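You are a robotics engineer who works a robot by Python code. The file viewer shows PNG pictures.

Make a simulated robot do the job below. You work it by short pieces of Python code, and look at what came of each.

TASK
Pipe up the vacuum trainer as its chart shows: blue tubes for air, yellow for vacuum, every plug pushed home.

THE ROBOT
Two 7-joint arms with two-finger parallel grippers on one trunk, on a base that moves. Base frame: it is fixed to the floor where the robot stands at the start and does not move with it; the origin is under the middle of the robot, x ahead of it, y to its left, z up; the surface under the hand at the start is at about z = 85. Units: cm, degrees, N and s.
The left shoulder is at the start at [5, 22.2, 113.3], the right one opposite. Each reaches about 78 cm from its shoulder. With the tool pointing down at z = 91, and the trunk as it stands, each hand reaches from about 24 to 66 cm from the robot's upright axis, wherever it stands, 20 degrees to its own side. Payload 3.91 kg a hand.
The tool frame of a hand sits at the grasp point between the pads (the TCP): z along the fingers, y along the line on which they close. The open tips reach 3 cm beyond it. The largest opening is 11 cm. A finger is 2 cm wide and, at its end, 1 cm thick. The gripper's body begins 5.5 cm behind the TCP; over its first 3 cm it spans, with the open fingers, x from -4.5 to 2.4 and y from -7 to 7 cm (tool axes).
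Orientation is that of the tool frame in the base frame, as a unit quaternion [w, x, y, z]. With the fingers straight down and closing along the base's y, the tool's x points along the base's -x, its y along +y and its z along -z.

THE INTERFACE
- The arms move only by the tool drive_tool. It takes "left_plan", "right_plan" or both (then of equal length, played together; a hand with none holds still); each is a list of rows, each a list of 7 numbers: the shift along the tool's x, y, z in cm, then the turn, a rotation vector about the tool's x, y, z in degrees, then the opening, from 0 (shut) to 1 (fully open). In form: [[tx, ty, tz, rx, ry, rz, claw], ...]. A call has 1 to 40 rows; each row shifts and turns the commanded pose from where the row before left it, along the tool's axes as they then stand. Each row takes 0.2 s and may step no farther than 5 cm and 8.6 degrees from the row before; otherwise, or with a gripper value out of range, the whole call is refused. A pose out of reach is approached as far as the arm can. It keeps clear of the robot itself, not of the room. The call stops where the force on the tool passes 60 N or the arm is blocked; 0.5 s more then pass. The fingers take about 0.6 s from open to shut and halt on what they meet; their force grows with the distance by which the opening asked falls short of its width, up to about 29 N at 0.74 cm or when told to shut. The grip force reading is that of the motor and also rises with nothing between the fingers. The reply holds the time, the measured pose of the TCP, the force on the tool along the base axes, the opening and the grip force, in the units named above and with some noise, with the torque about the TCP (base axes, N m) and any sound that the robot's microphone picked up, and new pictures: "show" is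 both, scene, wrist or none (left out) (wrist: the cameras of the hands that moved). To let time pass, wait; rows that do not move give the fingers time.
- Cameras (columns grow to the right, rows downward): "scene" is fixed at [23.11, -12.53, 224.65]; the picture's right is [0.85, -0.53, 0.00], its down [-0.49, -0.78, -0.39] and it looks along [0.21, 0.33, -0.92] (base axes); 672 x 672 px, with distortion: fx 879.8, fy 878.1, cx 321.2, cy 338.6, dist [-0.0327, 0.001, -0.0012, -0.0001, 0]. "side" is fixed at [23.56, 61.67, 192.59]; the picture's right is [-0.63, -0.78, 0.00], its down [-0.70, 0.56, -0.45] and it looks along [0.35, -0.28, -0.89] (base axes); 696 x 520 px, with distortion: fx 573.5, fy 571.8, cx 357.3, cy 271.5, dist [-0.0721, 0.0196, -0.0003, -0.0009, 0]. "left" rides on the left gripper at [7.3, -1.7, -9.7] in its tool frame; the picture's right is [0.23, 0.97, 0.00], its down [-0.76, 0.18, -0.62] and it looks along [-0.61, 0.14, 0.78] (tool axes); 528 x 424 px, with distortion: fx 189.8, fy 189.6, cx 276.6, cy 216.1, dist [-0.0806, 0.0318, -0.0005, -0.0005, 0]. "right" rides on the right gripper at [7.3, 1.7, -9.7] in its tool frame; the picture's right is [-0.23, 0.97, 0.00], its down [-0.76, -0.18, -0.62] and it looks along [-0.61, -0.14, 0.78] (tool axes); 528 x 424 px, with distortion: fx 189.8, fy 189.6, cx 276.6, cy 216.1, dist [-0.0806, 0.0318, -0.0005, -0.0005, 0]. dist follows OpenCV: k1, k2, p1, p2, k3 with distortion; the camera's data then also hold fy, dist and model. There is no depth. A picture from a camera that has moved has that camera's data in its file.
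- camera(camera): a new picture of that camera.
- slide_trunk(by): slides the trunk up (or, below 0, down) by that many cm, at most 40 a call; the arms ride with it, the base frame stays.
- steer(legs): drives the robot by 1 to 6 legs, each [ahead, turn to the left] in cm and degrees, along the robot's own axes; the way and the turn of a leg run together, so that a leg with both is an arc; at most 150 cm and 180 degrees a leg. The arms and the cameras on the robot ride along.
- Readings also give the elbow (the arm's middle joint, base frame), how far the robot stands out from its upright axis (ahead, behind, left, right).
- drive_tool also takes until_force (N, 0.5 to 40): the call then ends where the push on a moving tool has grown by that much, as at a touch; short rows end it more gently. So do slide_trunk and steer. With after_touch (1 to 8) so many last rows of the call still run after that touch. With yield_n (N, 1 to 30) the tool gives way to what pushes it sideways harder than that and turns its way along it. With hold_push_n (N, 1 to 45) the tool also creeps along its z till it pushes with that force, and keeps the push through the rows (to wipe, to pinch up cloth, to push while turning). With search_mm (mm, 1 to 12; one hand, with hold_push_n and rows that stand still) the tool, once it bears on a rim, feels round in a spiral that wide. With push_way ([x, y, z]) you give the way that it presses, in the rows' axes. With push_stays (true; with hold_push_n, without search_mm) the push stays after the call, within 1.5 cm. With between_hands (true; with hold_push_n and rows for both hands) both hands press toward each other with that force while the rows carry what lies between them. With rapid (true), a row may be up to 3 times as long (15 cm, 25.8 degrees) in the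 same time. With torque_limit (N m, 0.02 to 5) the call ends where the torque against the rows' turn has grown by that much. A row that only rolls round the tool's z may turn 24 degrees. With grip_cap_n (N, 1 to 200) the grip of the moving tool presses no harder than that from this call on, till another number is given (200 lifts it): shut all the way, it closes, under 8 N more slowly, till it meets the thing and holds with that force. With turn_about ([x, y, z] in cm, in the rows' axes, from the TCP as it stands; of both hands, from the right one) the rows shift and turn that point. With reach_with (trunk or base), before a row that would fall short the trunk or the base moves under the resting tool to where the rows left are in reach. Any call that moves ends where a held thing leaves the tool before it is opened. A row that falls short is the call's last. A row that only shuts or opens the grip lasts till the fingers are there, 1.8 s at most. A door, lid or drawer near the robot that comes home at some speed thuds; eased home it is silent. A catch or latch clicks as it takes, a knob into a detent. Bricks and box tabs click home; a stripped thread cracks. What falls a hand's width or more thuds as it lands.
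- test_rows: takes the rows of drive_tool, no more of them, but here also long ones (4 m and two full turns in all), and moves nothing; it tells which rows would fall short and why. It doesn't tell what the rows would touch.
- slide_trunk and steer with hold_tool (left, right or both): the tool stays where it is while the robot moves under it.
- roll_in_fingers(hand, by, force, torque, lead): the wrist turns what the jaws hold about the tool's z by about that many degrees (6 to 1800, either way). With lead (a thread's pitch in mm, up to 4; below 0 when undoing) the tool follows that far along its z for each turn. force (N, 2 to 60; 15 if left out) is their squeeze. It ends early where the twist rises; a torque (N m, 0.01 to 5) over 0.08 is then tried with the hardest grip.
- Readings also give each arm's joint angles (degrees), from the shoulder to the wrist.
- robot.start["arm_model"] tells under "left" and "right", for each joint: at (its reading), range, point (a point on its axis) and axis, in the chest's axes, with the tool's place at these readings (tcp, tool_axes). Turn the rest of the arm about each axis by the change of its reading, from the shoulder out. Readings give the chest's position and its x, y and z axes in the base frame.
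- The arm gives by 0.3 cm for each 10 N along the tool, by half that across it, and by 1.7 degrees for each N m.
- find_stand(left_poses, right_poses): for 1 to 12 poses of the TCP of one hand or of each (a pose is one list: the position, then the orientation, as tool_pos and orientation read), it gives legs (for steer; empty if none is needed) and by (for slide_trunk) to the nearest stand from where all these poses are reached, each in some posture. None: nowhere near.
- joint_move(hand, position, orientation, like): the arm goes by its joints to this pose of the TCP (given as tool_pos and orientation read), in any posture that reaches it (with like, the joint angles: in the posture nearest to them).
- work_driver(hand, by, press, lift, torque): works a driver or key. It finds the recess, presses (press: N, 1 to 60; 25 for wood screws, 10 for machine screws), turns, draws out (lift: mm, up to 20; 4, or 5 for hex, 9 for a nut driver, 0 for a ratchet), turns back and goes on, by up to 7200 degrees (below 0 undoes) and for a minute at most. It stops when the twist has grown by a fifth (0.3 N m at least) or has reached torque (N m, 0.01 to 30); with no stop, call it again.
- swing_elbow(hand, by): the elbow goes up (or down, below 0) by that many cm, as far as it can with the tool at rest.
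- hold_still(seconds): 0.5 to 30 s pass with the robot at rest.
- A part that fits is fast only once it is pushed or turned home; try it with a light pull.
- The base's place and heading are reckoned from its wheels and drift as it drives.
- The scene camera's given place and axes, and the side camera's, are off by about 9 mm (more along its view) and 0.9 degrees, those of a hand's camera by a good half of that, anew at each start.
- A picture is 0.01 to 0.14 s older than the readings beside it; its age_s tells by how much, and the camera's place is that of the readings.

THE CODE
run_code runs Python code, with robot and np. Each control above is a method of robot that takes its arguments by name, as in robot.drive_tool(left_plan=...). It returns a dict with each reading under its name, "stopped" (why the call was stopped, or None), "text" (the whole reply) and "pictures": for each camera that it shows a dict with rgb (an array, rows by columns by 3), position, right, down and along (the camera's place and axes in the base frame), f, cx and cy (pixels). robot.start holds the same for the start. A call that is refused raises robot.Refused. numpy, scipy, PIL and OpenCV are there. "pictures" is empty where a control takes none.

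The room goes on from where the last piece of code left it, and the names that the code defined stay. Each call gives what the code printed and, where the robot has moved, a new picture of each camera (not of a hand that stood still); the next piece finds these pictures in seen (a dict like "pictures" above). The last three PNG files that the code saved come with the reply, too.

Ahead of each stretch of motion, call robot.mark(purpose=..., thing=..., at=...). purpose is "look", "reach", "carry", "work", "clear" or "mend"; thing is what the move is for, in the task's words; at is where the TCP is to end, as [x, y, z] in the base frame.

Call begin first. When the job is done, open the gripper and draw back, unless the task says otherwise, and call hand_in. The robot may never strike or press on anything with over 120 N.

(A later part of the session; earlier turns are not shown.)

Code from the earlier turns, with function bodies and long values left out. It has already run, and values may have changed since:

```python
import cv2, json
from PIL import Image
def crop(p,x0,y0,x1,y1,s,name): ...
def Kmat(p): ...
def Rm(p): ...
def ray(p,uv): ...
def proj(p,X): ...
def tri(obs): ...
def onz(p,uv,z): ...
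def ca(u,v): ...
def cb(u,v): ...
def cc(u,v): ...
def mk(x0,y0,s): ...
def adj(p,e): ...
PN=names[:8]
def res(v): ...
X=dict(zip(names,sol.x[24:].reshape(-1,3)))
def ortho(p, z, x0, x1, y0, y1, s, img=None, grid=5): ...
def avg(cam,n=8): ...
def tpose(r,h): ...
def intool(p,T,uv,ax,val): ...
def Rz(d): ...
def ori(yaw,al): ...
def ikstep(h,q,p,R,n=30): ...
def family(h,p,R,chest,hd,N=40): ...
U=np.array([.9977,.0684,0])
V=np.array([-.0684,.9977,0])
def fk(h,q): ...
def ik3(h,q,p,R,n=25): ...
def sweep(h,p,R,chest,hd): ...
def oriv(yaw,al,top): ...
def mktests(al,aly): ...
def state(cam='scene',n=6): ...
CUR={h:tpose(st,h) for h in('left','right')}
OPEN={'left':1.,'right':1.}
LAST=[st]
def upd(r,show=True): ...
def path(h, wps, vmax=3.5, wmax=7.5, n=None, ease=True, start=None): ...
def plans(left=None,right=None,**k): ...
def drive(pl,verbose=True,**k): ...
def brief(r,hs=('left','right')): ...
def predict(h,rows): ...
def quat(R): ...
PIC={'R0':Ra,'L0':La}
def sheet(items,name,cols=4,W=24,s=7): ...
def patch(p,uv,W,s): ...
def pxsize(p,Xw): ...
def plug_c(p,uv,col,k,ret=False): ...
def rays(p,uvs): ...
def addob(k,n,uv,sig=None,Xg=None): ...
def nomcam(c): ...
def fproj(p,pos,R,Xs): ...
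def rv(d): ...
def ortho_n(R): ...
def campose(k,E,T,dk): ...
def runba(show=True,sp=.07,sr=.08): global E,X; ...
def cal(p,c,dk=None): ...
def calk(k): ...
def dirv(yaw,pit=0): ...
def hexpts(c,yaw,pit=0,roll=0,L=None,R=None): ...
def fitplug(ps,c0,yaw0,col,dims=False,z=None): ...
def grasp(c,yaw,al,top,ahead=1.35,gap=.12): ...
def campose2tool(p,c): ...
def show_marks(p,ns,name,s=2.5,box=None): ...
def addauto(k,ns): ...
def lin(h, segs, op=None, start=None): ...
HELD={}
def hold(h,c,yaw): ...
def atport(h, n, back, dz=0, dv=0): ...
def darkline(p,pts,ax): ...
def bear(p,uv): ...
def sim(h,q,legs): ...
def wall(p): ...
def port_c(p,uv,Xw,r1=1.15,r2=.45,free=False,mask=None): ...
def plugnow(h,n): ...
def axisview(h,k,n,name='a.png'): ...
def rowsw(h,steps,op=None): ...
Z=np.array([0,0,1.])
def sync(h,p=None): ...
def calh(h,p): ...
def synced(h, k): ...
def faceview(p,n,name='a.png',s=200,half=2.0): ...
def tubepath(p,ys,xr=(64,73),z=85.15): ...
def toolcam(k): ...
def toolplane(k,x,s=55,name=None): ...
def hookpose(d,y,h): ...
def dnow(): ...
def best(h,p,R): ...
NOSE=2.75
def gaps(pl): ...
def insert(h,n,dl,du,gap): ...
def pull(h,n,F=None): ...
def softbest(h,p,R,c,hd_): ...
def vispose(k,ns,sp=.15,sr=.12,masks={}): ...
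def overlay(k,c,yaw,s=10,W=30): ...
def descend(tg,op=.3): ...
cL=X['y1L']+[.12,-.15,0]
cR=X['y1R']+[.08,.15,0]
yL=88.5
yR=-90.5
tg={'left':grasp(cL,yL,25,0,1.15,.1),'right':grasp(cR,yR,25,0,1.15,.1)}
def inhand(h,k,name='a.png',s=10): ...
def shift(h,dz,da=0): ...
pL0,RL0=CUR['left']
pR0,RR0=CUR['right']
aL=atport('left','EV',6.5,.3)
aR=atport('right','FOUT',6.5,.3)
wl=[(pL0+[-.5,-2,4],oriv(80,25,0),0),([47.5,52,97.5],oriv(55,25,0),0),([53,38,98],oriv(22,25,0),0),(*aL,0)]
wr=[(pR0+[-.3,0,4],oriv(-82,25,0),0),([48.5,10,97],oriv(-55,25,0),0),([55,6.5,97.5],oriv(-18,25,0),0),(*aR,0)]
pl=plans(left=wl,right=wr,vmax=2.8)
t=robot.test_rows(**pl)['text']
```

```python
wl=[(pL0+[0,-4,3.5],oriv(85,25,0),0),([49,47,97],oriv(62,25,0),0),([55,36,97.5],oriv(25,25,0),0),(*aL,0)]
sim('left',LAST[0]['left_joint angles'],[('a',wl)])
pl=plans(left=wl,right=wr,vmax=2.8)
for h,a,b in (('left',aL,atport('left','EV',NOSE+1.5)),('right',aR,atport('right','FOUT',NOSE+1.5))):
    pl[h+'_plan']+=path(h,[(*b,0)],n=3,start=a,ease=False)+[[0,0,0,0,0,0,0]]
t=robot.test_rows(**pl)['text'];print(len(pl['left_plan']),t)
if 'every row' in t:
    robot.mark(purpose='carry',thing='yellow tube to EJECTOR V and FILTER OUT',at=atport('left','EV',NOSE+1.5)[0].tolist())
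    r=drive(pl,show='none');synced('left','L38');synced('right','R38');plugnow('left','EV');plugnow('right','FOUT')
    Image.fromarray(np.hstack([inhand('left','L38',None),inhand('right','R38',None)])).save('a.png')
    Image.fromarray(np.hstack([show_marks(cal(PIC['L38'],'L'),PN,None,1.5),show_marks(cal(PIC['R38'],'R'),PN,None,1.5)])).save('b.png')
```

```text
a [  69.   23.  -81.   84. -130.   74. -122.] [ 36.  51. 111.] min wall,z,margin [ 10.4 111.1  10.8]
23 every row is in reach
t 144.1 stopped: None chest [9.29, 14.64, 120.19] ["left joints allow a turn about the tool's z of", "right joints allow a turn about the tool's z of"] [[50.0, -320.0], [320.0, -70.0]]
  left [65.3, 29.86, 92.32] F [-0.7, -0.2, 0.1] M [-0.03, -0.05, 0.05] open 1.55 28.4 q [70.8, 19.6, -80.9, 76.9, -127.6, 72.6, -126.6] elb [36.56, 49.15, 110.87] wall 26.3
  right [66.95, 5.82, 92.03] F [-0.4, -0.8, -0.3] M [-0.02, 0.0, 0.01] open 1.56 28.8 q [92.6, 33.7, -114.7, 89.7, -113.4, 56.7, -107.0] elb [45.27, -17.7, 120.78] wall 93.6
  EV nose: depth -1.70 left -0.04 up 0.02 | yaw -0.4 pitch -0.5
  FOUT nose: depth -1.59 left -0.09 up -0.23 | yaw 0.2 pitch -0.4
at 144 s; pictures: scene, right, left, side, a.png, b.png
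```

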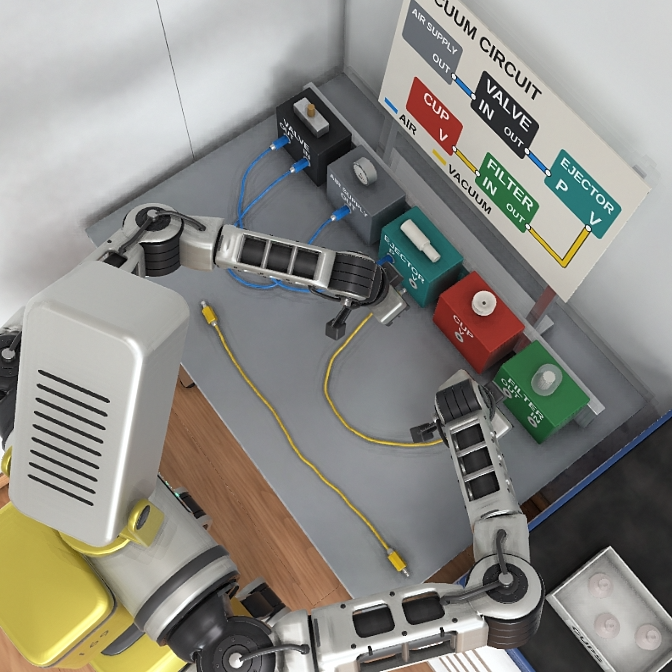

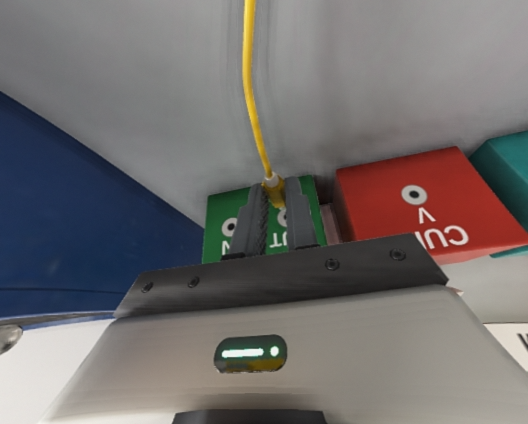

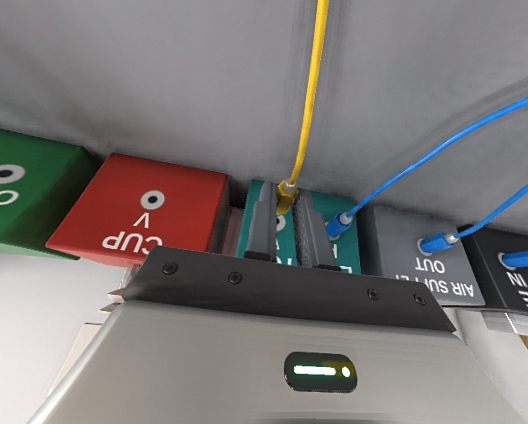

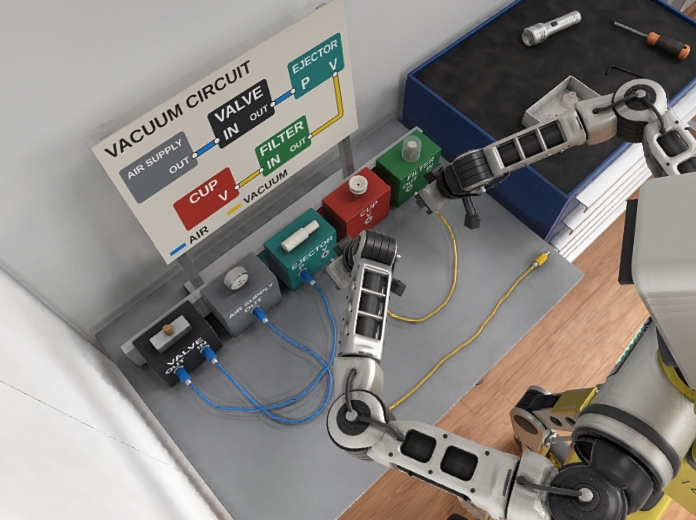

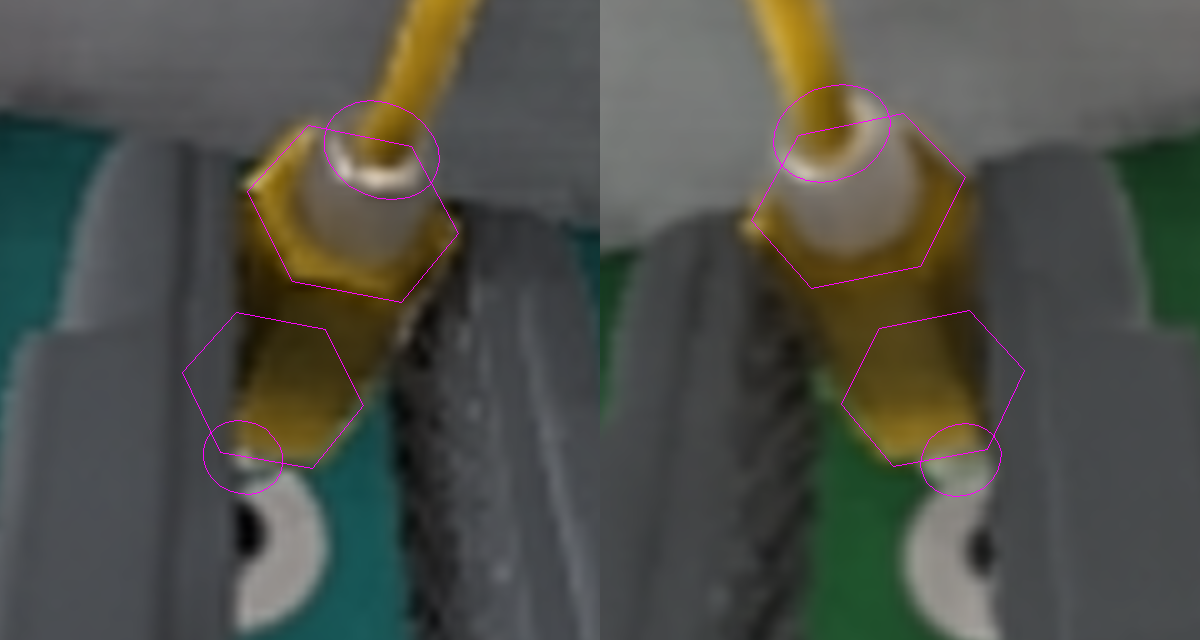

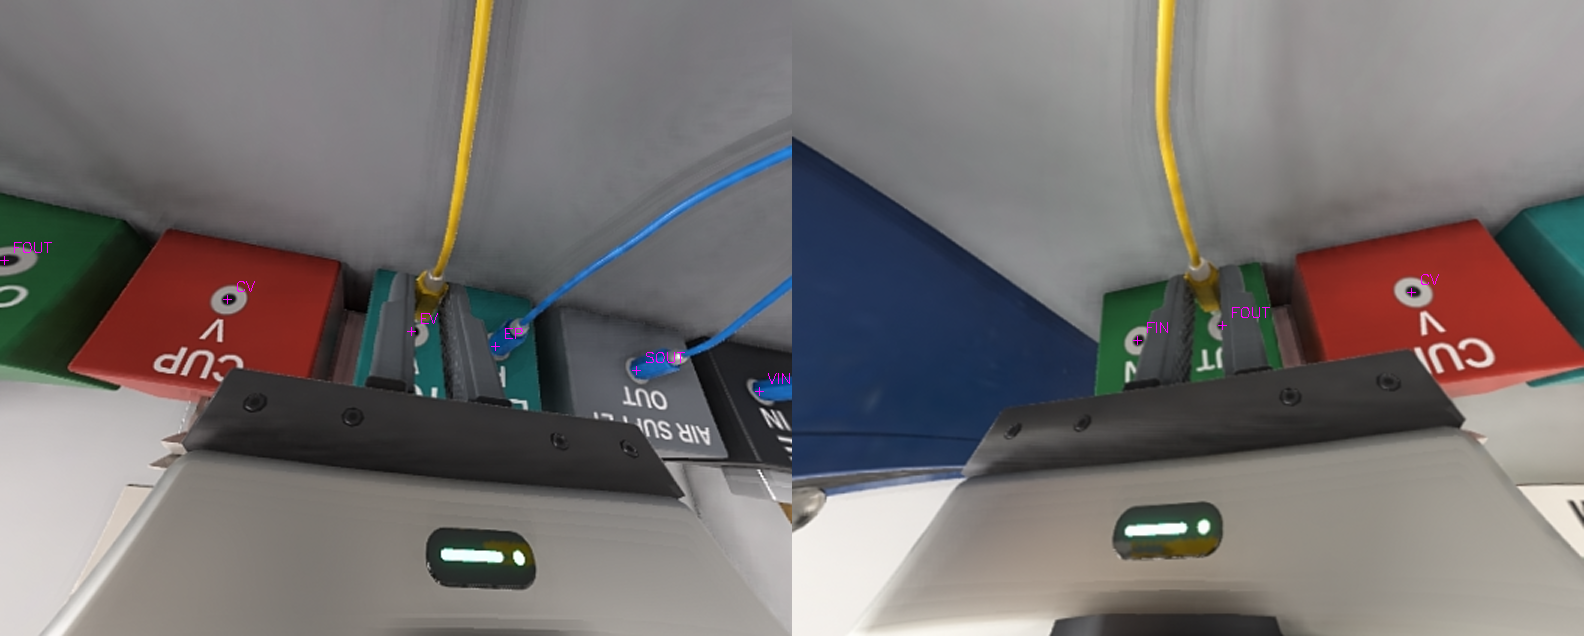

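```python
def viserr(h,k,n,ns,masks={}):
    d=vispose(k,ns,.15,.1,masks);p,R=CUR[h];cam=np.array(PIC[k]['position']);Q=rv(d[3:]);p2=cam+d[:3]+Q@(p-cam);R2=Q@R
    ct,dd=HELD[h];e=p2+R2@(ct+dd*NOSE)-X[n];e=np.array([e@U,e@V,e[2]]);print('  visual',n,'depth/left/up',e);return e
mL=lambda g:g[:,0]>=279;mR=lambda g:g[:,0]<=285
eL=viserr('left','L38','EV',['CV','EV'],{'EV':lambda g:(g[:,0]>=279)&(g[:,1]>=217)});eR=viserr('right','R38','FOUT',['CV','FOUT'],{'FOUT':lambda g:(g[:,0]<=285)&(g[:,1]>=212)})
Image.fromarray(np.vstack([np.hstack([faceview(calk('L38'),'EV',None,130),faceview(calk('L38'),'CV',None,130)]),np.hstack([faceview(calk('R38'),'FOUT',None,130),faceview(calk('R38'),'FIN',None,130)])])).save('a.png')
```

```text
vis L38 [-0.12 -0.03  0.07 -0.02 -0.   -0.  ] res [-0.1  0.   0.1 -0. ]
  visual EV depth/left/up [-1.82 -0.06  0.09]
  vis R38 [-0.08 -0.15  0.07 -0.02 -0.   -0.01] res [ 0.  -0.  -0.1  0.1]
  visual FOUT depth/left/up [-1.68 -0.24 -0.16]
at 144 s; pictures: a.png
```

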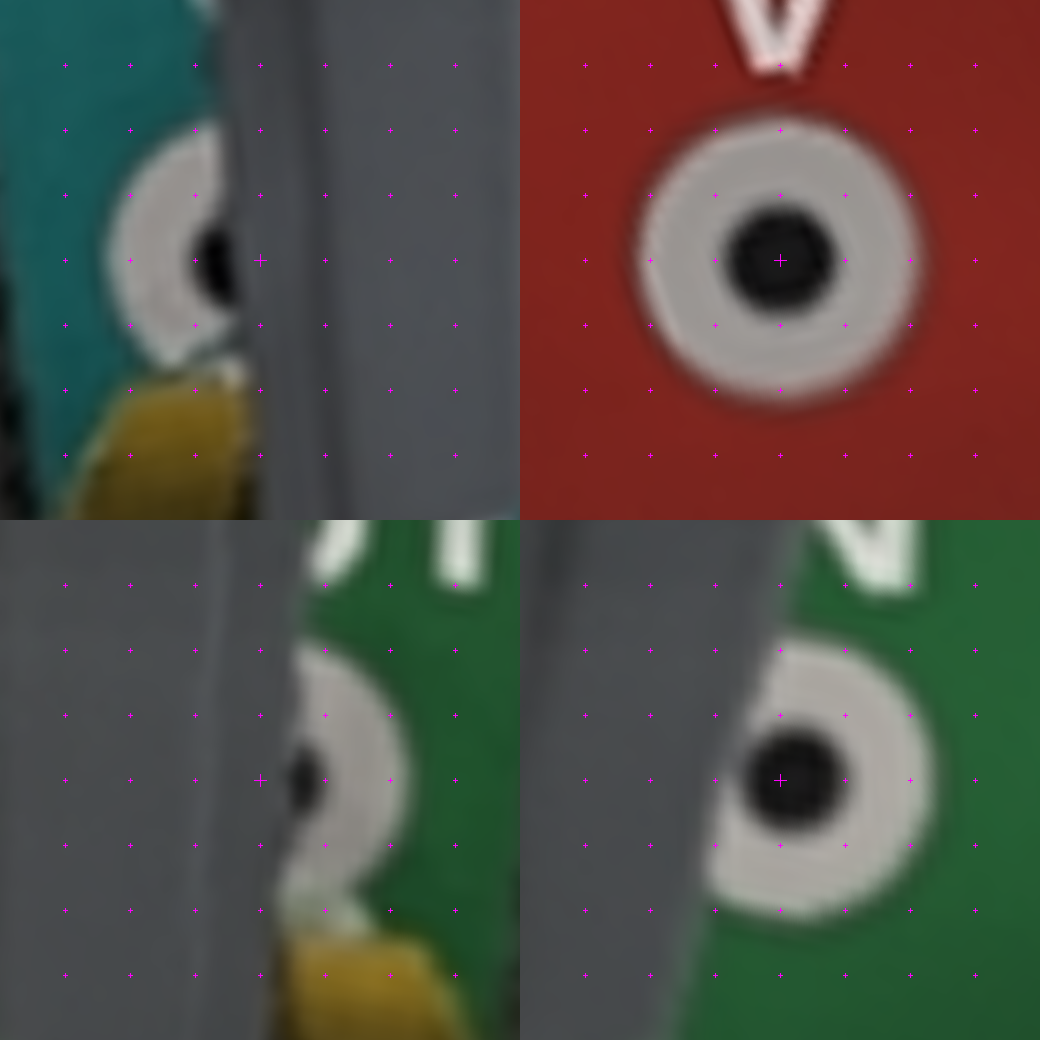

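```python
port_c.__defaults__=(1.1,.43,False,None)
NAME={'EV':'EJECTOR V','CV':'CUP V','FOUT':'FILTER OUT','FIN':'FILTER IN'}
def insert(h,n,dl,du,gap,F=21):
    robot.mark(purpose='work',thing='yellow tube plug in '+NAME[n],at=atport(h,n,1.4)[0].tolist())
    first=[(U*(gap-.5)+V*dl+Z*du)/3]*3
    r=drive({h+'_plan':rowsw(h,first+[U*.2,U*.15]+[U*.15]*19)},until_force=F,show='none');sync(h);return r,plugnow(h,n)
r,e=insert('left','EV',.14,-.06,1.8)
```

```text
t 149.0 stopped: stopped in row 22 (left hand): the force on the tool changed by as much as was asked; the commanded pose now lies on the row's line, as far along as the tool got chest [9.25, 14.63, 120.19] ["left joints allow a turn about the tool's z of", 'heard', 'stopped in row 22 (left hand)'] [[40.0, -320.0], 'snap', "the force on the tool changed by as much as was asked; the commanded pose now lies on the row's line, as far along as the tool got"]
  left [68.5, 30.05, 92.21] F [-5.9, 0.5, -0.1] M [0.04, 0.16, 0.06] open 1.55 28.7 q [72.3, 14.8, -80.6, 65.2, -124.9, 69.9, -133.0] elb [37.88, 46.98, 111.64] wall 28.5
  EV nose: depth 1.44 left 0.05 up -0.11 | yaw -0.3 pitch -1.0
at 149 s; pictures: scene, left, side
```

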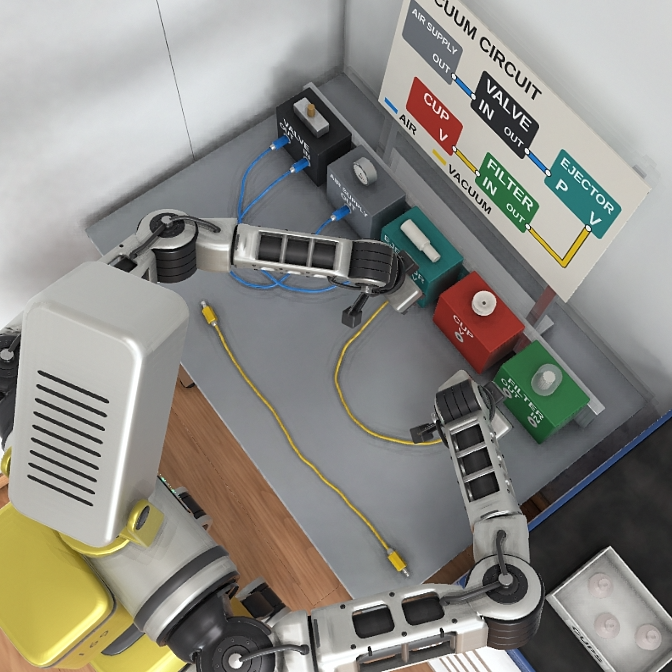

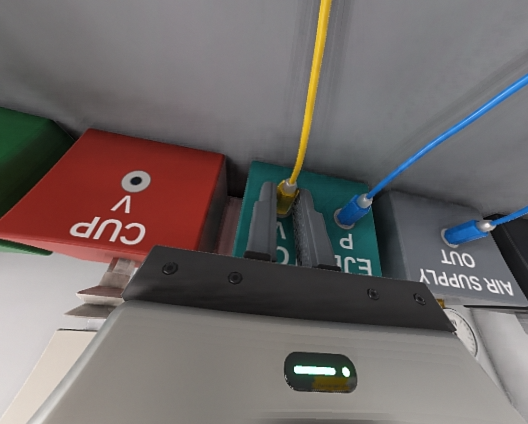

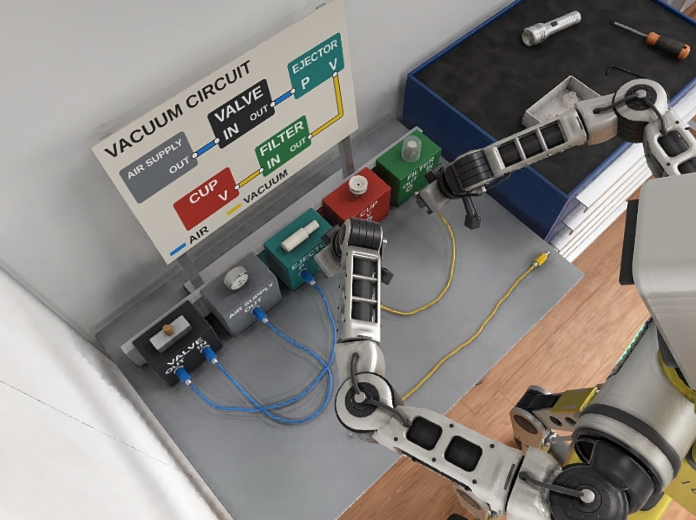

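```python
def pull(h,n,k=20.):
    F=np.array(LAST[0][h+'_contact_force'])@U;d=(-F+5)/k;m=max(2,int(np.ceil(d/.25)))
    r=drive({h+'_plan':rowsw(h,[-U*d/m]*m+[U*0]*3)},show='none');sync(h);e=plugnow(h,n);return np.array(r[h+'_mean force'])@U,e
F,e=pull('left','EV')
if F>2 and e[0]>1.15:
    robot.mark(purpose='clear',thing='yellow tube plug in EJECTOR V',at=CUR['left'][0].tolist())
    r=drive({'left_plan':[[0,0,0,0,0,0,.3]]},show='none')
    synced('right','R39');plugnow('right','FOUT');eR=viserr('right','R39','FOUT',['CV','FOUT','FIN'],{'FOUT':lambda g:(g[:,0]<=285)&(g[:,1]>=212),'FIN':lambda g:g[:,0]<=230})
    Image.fromarray(np.hstack([faceview(calk('R39'),n,None,110) for n in('CV','FOUT','FIN')])).save('a.png')
```

```text
t 150.3 stopped: None chest [9.4, 14.68, 120.32] ['left_mean force', 'right_mean force', "left joints allow a turn about the tool's z of"] [[7.76, -1.09, -2.37], [-0.02, 0.11, -0.17], [40.0, -320.0]]
  left [68.49, 30.19, 92.21] F [8.6, -1.9, -2.6] M [-0.04, -0.08, -0.07] open 1.55 28.7 q [72.0, 15.6, -80.9, 67.1, -126.2, 69.3, -131.7] elb [37.33, 47.71, 111.36] wall 27.8
  EV nose: depth 1.40 left 0.15 up -0.09 | yaw -0.4 pitch 0.2
t 151.8 stopped: None chest [9.42, 14.68, 120.29] ['left_mean force', 'right_mean force', "left joints allow a turn about the tool's z of"] [[-0.61, -0.17, 0.04], [-0.04, 0.25, 0.16], [40.0, -320.0]]
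  left [68.52, 30.21, 92.22] F [0.2, 0.1, 0.1] M [-0.03, 0.0, 0.01] open 3.28 0.1 q [72.1, 15.4, -80.9, 66.6, -126.0, 69.2, -131.9] elb [37.53, 47.61, 111.44] wall 27.9
  FOUT nose: depth -1.55 left -0.19 up -0.29 | yaw -0.0 pitch -0.3
  vis R39 [-0.08 -0.04  0.08  0.01 -0.    0.  ] res [ 0.1  0.  -0.1  0.   0.  -0. ]
  visual FOUT depth/left/up [-1.63 -0.22 -0.2 ]
at 152 s; pictures: scene, left, side, a.png
```

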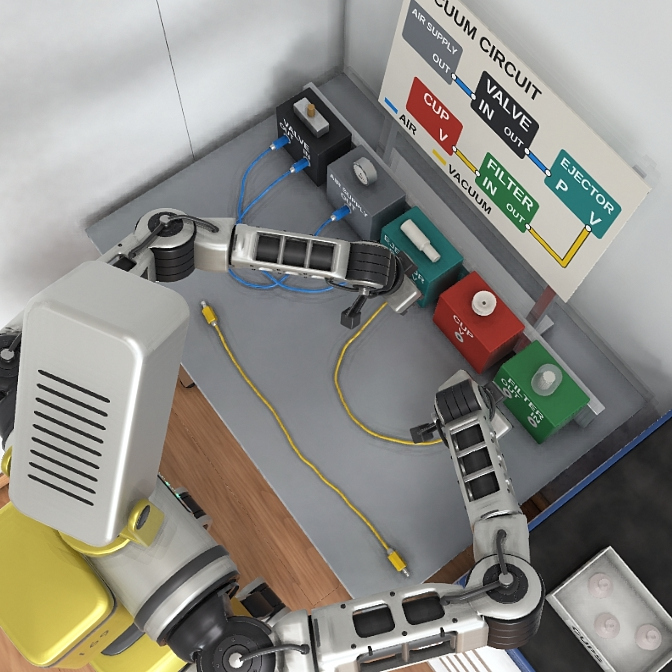

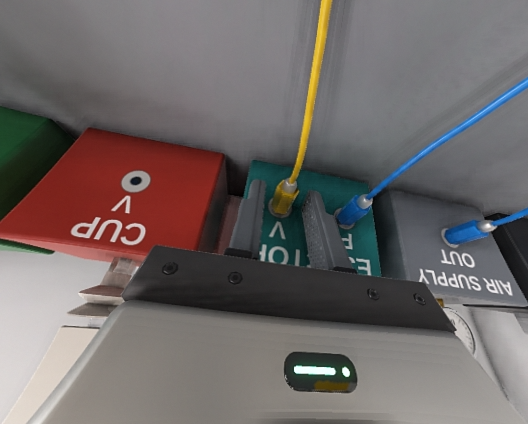

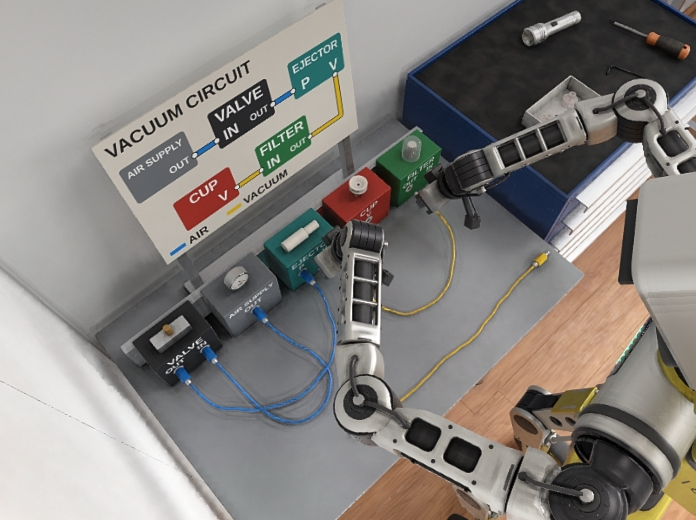

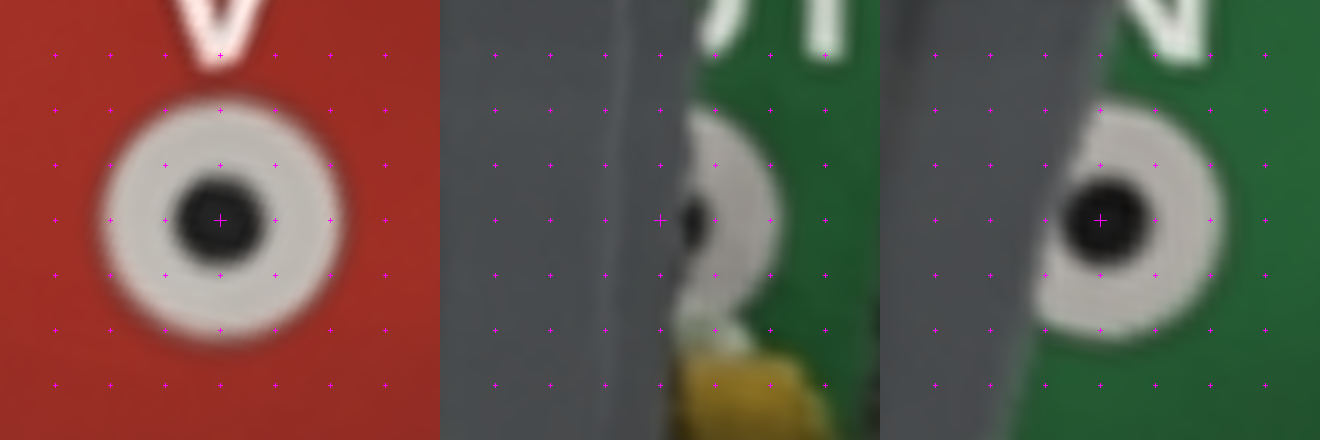

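```python
r,e=insert('right','FOUT',.19,.21,1.63)
if 'heard' in r and e[0]>1.1: F,e=pull('right','FOUT',24);print(F)
```

```text
t 156.9 stopped: stopped in row 23 (right hand): the force on the tool changed by as much as was asked; the commanded pose now lies on the row's line, as far along as the tool got chest [9.39, 14.68, 120.29] ["right joints allow a turn about the tool's z of", 'heard', 'stopped in row 23 (right hand)'] [[320.0, -60.0], 'snap', "the force on the tool changed by as much as was asked; the commanded pose now lies on the row's line, as far along as the tool got"]
  right [69.91, 6.25, 92.28] F [-5.2, -0.4, 1.8] M [-0.05, 0.0, -0.04] open 1.56 29.1 q [91.3, 30.1, -113.0, 80.1, -108.5, 56.0, -114.4] elb [45.99, -15.53, 120.05] wall 91.5
  FOUT nose: depth 1.45 left 0.13 up -0.00 | yaw 0.0 pitch -1.0
t 158.0 stopped: None chest [9.47, 14.7, 120.29] ['left_mean force', 'right_mean force', "right joints allow a turn about the tool's z of"] [[0.16, -0.34, 0.3], [2.72, 2.37, -2.64], [320.0, -60.0]]
  right [69.87, 6.23, 92.24] F [3.1, 0.9, -3.1] M [0.01, 0.08, 0.04] open 1.56 29.5 q [91.4, 30.6, -113.1, 81.1, -109.6, 55.5, -113.3] elb [45.77, -15.95, 120.34] wall 91.9
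  FOUT nose: depth 1.44 left 0.17 up -0.10 | yaw 0.1 pitch -0.5
2.838484769539926
at 158 s; pictures: scene, right, side
```

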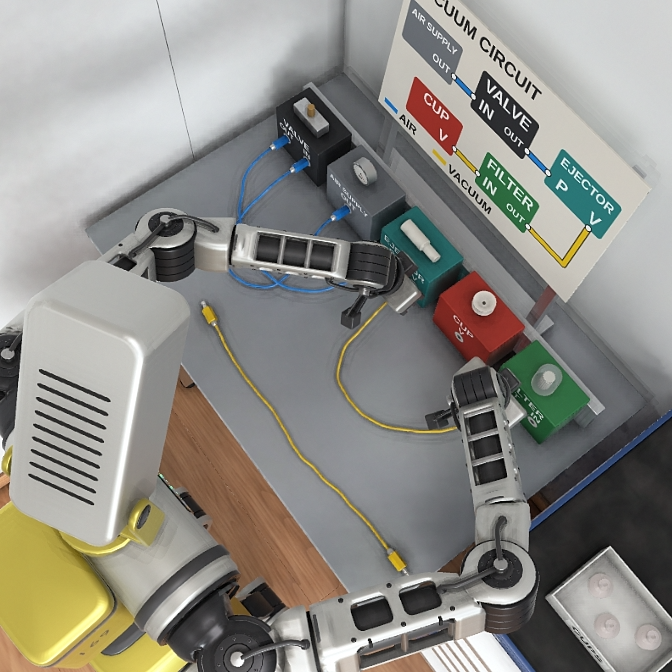

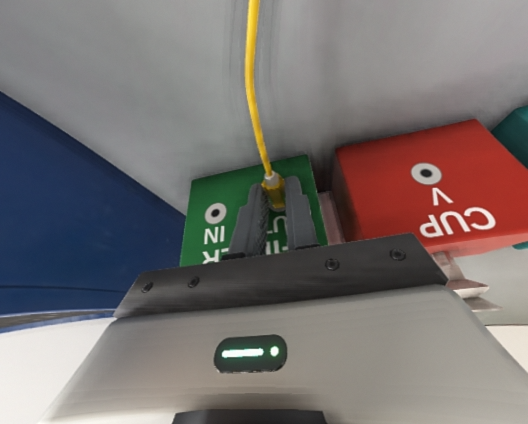

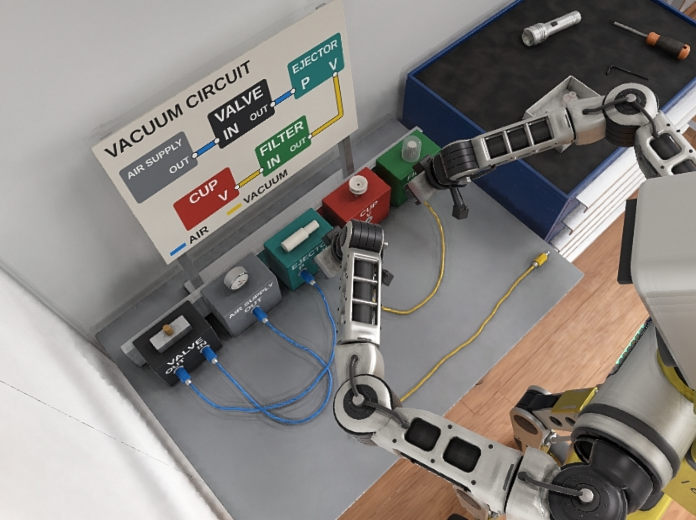

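```python
Sn=cal(avg('scene'),'S');Dn=cal(avg('side'),'D')
for n,y0,ps in [('y2L',94,[Sn]),('y2R',-85,[Dn])]: print(n,X[n],fitplug(ps,X[n],y0,'y'))
cL=X['y2L']+[.1,-.1,0];cR=X['y2R']+[.08,.1,0];yL=93.;yR=-85.5
gL=grasp(cL,yL,25,0,1.15,.12);gR_=grasp(cR,yR,25,0,1.15,.12)
sync('left');sync('right');OPEN['right']=.3;pL0,RL0=CUR['left'];pR0,RR0=CUR['right']
wl=[(pL0-U*1.5+Z*4,RL0,.3),([54,38,98],oriv(45,25,0),.32),([43,43.5,96],oriv(85,25,0),.32),(gL[0]+Z*3.5,gL[1],.32)]
wr=[(pR0-U*1.5+Z*4,RR0,.3),([56,1.5,98],oriv(-40,25,0),.32),([45.5,-3,95.5],oriv(-78,25,0),.32),(gR_[0]+Z*3.5,gR_[1],.32)]
sim('left',LAST[0]['left_joint angles'],[('a',wl)]);sim('right',LAST[0]['right_joint angles'],[('a',wr)])
pl=plans(left=wl,right=wr)
for h in CUR: pl[h+'_plan']=[[0,0,0,0,0,0,.3]]+pl[h+'_plan']
t=robot.test_rows(**pl)['text'];print(len(pl['left_plan']),t)
if 'every row' in t:
    robot.mark(purpose='reach',thing='second yellow tube',at=gL[0].tolist())
    r=drive(pl,show='none');synced('left','L40');synced('right','R40')
    Image.fromarray(np.hstack([overlay('L40',cL-Z*.1,yL),overlay('R40',cR-Z*.1,yR)])).save('a.png')
```

```text
y2L [40.24 46.01 85.71] (array([40.2 , 46.  , 87.54, -0.09]), np.float64(0.3801492914430351))
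y2R [42.96 -5.42 85.74] (array([ 42.91,  -5.37, -82.81,  -0.53]), np.float64(0.5017977921664484))
    a [  59.   50.  -79.  122. -124.  112.  -27.] [ 26.  61. 110.] min wall,z,margin [ 13.5 110.    0. ]
    a [  91.   46. -117.  129. -107.   94.    0.] [ 43. -23. 120.] min wall,z,margin [ 92.3 119.7  15.3]
18 every row is in reach
t 162.7 stopped: None chest [9.24, 14.64, 119.96] ["left joints allow a turn about the tool's z of", "right joints allow a turn about the tool's z of"] [[160.0, -200.0], [180.0, -170.0]]
  left [40.29, 44.95, 91.92] F [1.1, -0.1, -0.8] M [0.01, 0.02, 0.01] open 3.45 0.1 q [77.1, 50.4, -98.9, 122.6, -116.5, 102.1, -21.2] elb [27.55, 62.01, 115.31] wall 12.9
  right [42.77, -4.56, 91.68] F [-0.2, 0.1, 0.8] M [-0.02, 0.02, -0.03] open 3.44 0.0 q [90.4, 46.2, -116.5, 129.3, -107.1, 95.0, 0.4] elb [42.3, -23.35, 119.45] wall 99.1
at 163 s; pictures: scene, right, left, side, a.png
```

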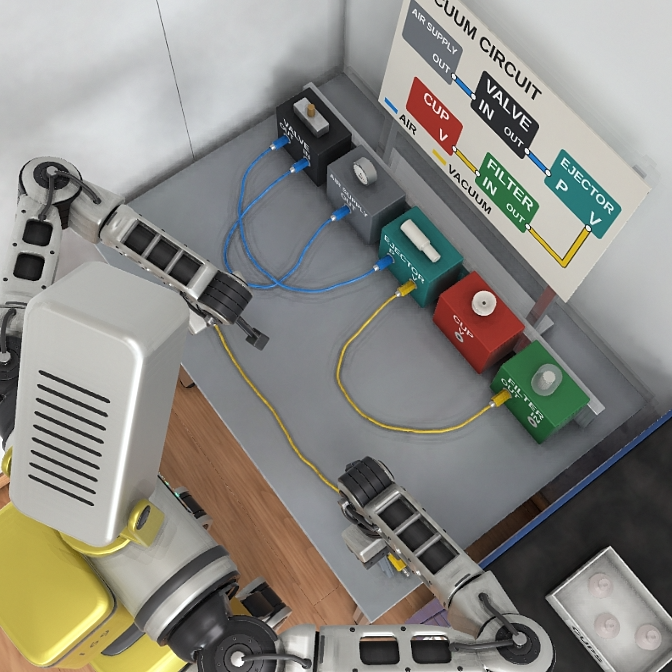

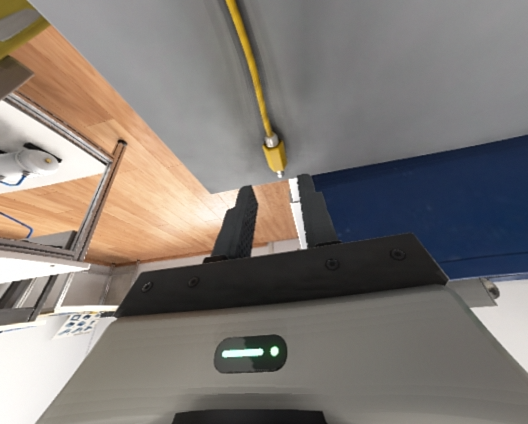

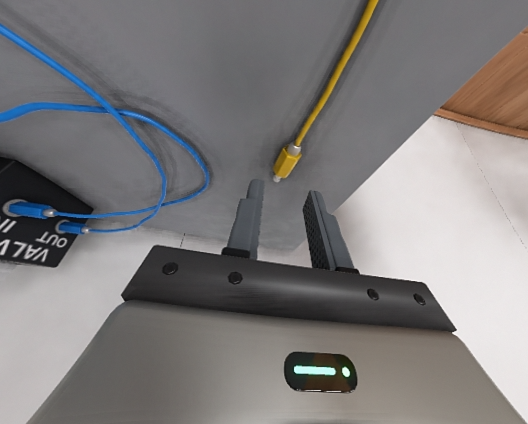

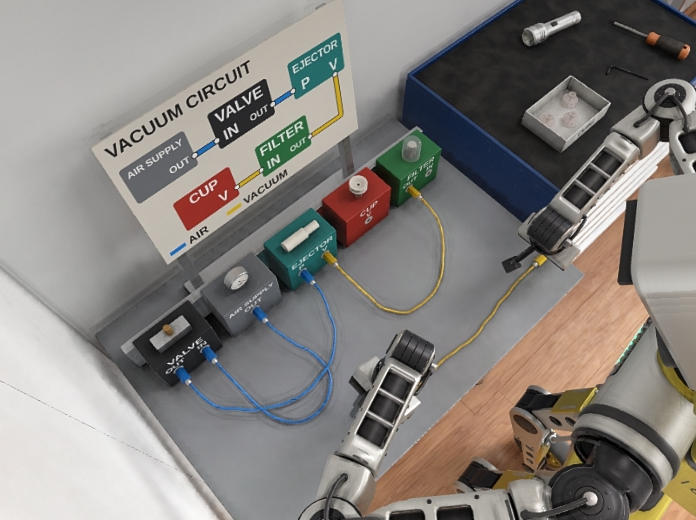

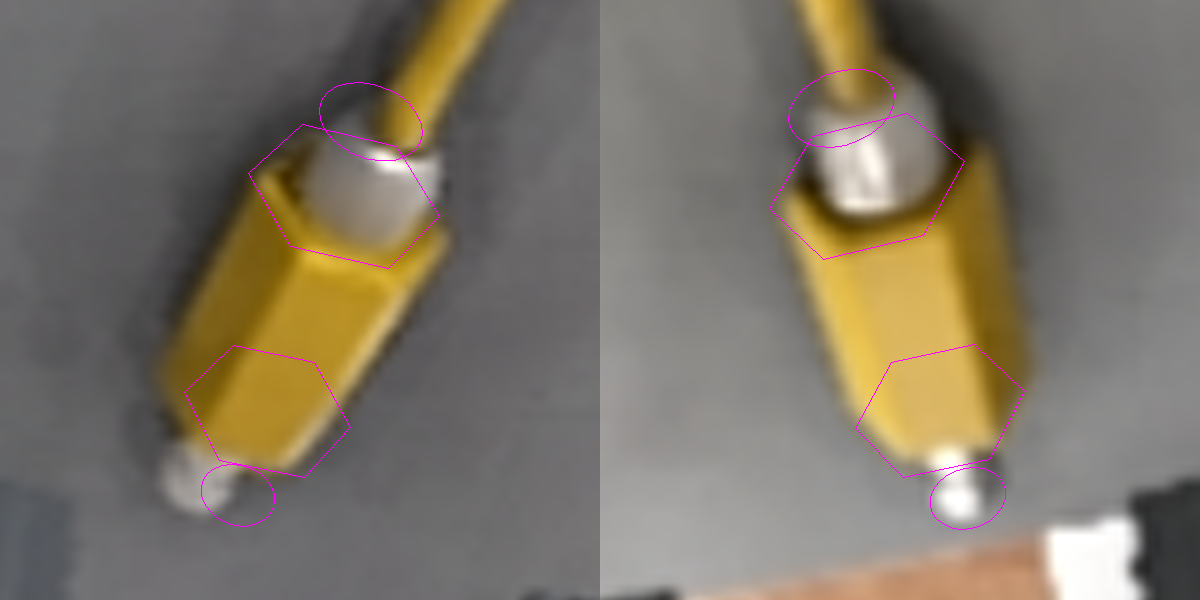

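```python
yL=86.7;yR=-87.;cL=cL+[.03,0,0];cR=cR+[.06,.12,0]
tg={'left':grasp(cL,yL,25,0,1.17,.12),'right':grasp(cR,yR,25,0,1.17,.12)}
r=descend(tg);synced('left','L41');synced('right','R41')
for h,c,y in(('left',cL,yL),('right',cR,yR)): print(h,tg[h][0],CUR[h][0],'side %.2f ahead %.2f'%((c-CUR[h][0])@dirv(y+90),(c-CUR[h][0])@dirv(y)))
Image.fromarray(np.hstack([overlay('L41',cL-Z*.1,yL),overlay('R41',cR-Z*.1,yR)])).save('a.png')
```

```text
t 165.0 stopped: None chest [9.41, 14.61, 120.17] ["left joints allow a turn about the tool's z of", "right joints allow a turn about the tool's z of"] [[160.0, -210.0], [180.0, -180.0]]
  left [40.34, 44.62, 88.09] F [0.9, -0.2, 0.2] M [0.0, -0.03, 0.01] open 3.37 0.1 q [73.4, 48.7, -102.6, 120.3, -123.4, 97.4, -24.9] elb [27.77, 61.17, 114.09] wall 13.8
  right [43.01, -3.61, 88.37] F [-1.2, -0.1, 0.3] M [-0.01, 0.02, -0.02] open 3.37 0.1 q [86.6, 42.7, -118.8, 124.3, -109.9, 91.1, 1.5] elb [43.4, -21.76, 117.84] wall 97.6
left [40.3  44.74 88.24] [40.34 44.63 88.14] side 0.04 ahead 1.28
right [43.04 -4.03 88.24] [43.1  -3.66 88.35] side -0.07 ahead 1.54
at 165 s; pictures: scene, right, left, side, a.png
```

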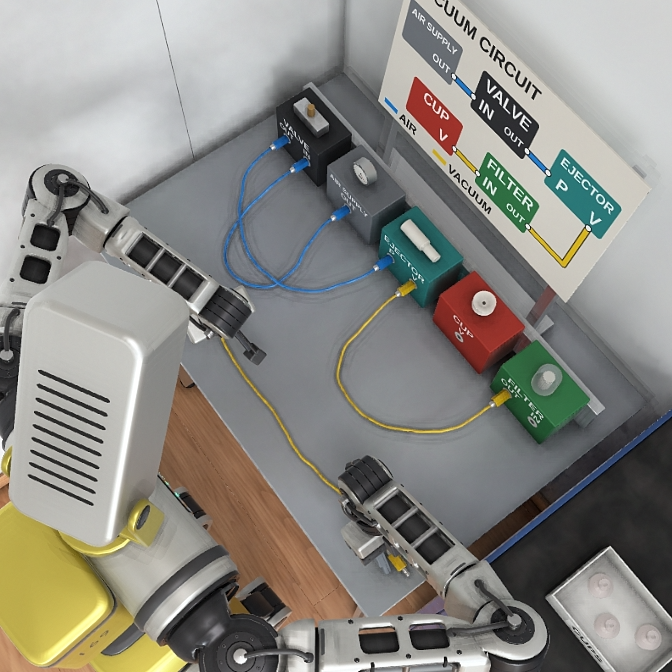

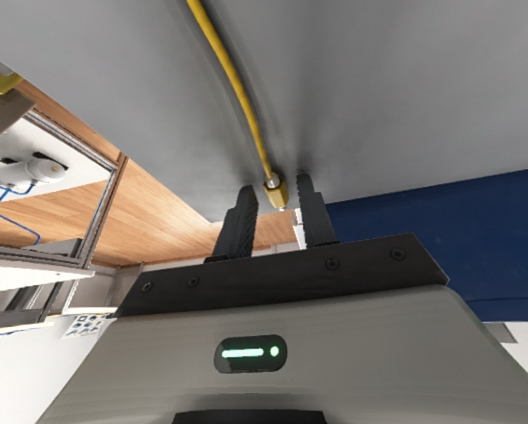

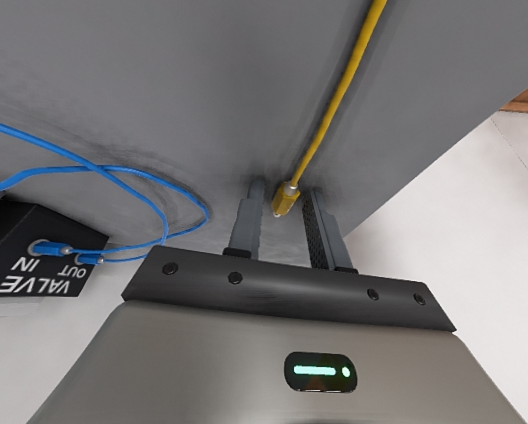

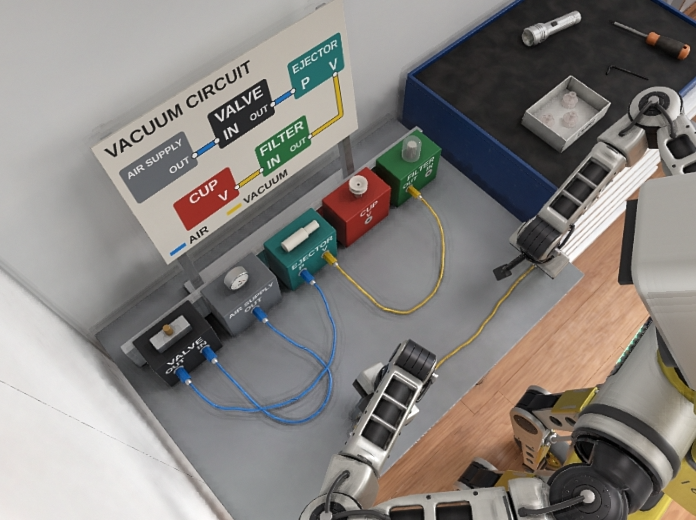

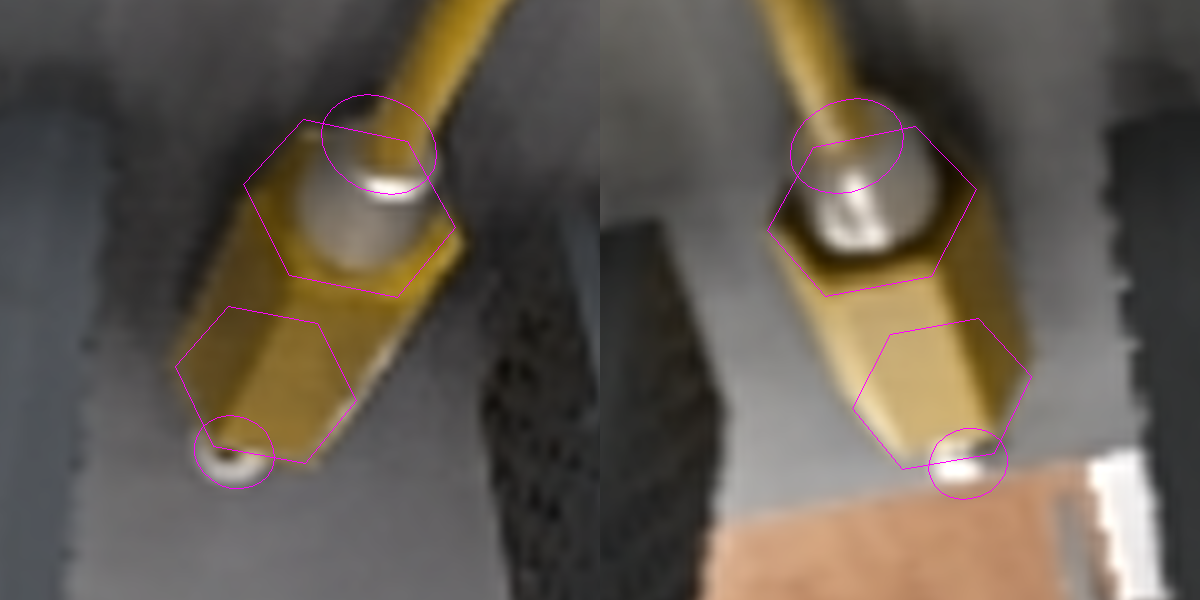

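```python
r=drive({'left_plan':rowsw('left',[[0,.05,.04,.25],[0,0,0,.2],[0,0,0,0],[0,0,0,0]]),'right_plan':rowsw('right',[[0,-.28,-.08,.25],[0,0,0,.2],[0,0,0,0],[0,0,0,0]])},show='none');synced('left','L42');synced('right','R42')
print(CUR['left'][0],CUR['right'][0]);hold('left',cL-Z*.1,yL);hold('right',cR-Z*.12,yR)
Image.fromarray(np.hstack([inhand('left','L42',None),inhand('right','R42',None)])).save('a.png')
pL0,RL0=CUR['left'];pR0,RR0=CUR['right']
aL=atport('left','CV',6.5,.4);aR=atport('right','FIN',6.5,.4)
wl=[(pL0+[.3,-2.5,4],oriv(80,25,0),0),([45,34,98],oriv(55,25,0),0),([55,22,99],oriv(20,25,0),0),(*aL,0)]
wr=[(pR0+[.3,.5,4],oriv(-80,25,0),0),([47,-1.5,98],oriv(-55,25,0),0),([57,-.5,99],oriv(-18,25,0),0),(*aR,0)]
sim('left',LAST[0]['left_joint angles'],[('a',wl),('in',[(*atport('left','CV',.3),0)])]);sim('right',LAST[0]['right_joint angles'],[('a',wr)])
pl=plans(left=wl,right=wr,vmax=2.8)
for h,a,b in (('left',aL,atport('left','CV',NOSE+1.5)),('right',aR,atport('right','FIN',NOSE+1.5))):
    pl[h+'_plan']+=path(h,[(*b,0)],n=3,start=a,ease=False)+[[0,0,0,0,0,0,0]]
t=robot.test_rows(**pl)['text'];print(len(pl['left_plan']),t,gaps(pl))
```

```text
t 166.0 stopped: None chest [9.4, 14.6, 120.17] ['left_mean force', 'right_mean force', "left joints allow a turn about the tool's z of", "right joints allow a turn about the tool's z of"] [[-0.25, 0.29, -0.05], [-0.04, -0.26, 0.47], [160.0, -210.0], [180.0, -180.0]]
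  left [40.29, 44.53, 88.26] F [0.5, 0.8, 0.3] M [0.0, 0.0, 0.0] open 1.56 28.4 q [73.5, 48.7, -102.5, 120.4, -123.3, 97.5, -24.9] elb [27.77, 61.17, 114.09] wall 13.8
  right [42.9, -3.91, 88.26] F [0.0, 0.1, -0.1] M [0.01, 0.0, 0.04] open 1.59 29.1 q [86.6, 43.2, -119.1, 124.4, -110.3, 90.9, 1.3] elb [43.17, -21.92, 117.56] wall 97.7
[40.35 44.61 88.29] [42.97 -3.91 88.28]
held [-0.04  0.    2.98] [-0.91  0.    0.42] 25.136647934205836
held [-0.06  0.    2.96] [-0.91  0.    0.42] 24.91884063150128
    a [  82.    2.  -98.   70. -119.   69. -110.] [ 40.  41. 116.] min wall,z,margin [ 13.8 114.2  10.6]
    in [  80.   -7.  -96.   44. -114.   63. -127.] [ 40.  36. 115.] min wall,z,margin [ 35.3 114.9  15.6]
    a [  96.   45. -118.   99. -115.   55. -108.] [ 43. -23. 122.] min wall,z,margin [ 98.  118.5  12.1]
23 every row is in reach [50.7 49.5 47.7 45.5 43.  40.4 38.  35.6 33.1 30.6 28.2 26.  24.1 22.6 21.2 20.  19.  18.3 18.1 18.1 18.1 18.1 18.1]
at 166 s; pictures: scene, right, left, side, a.png
```

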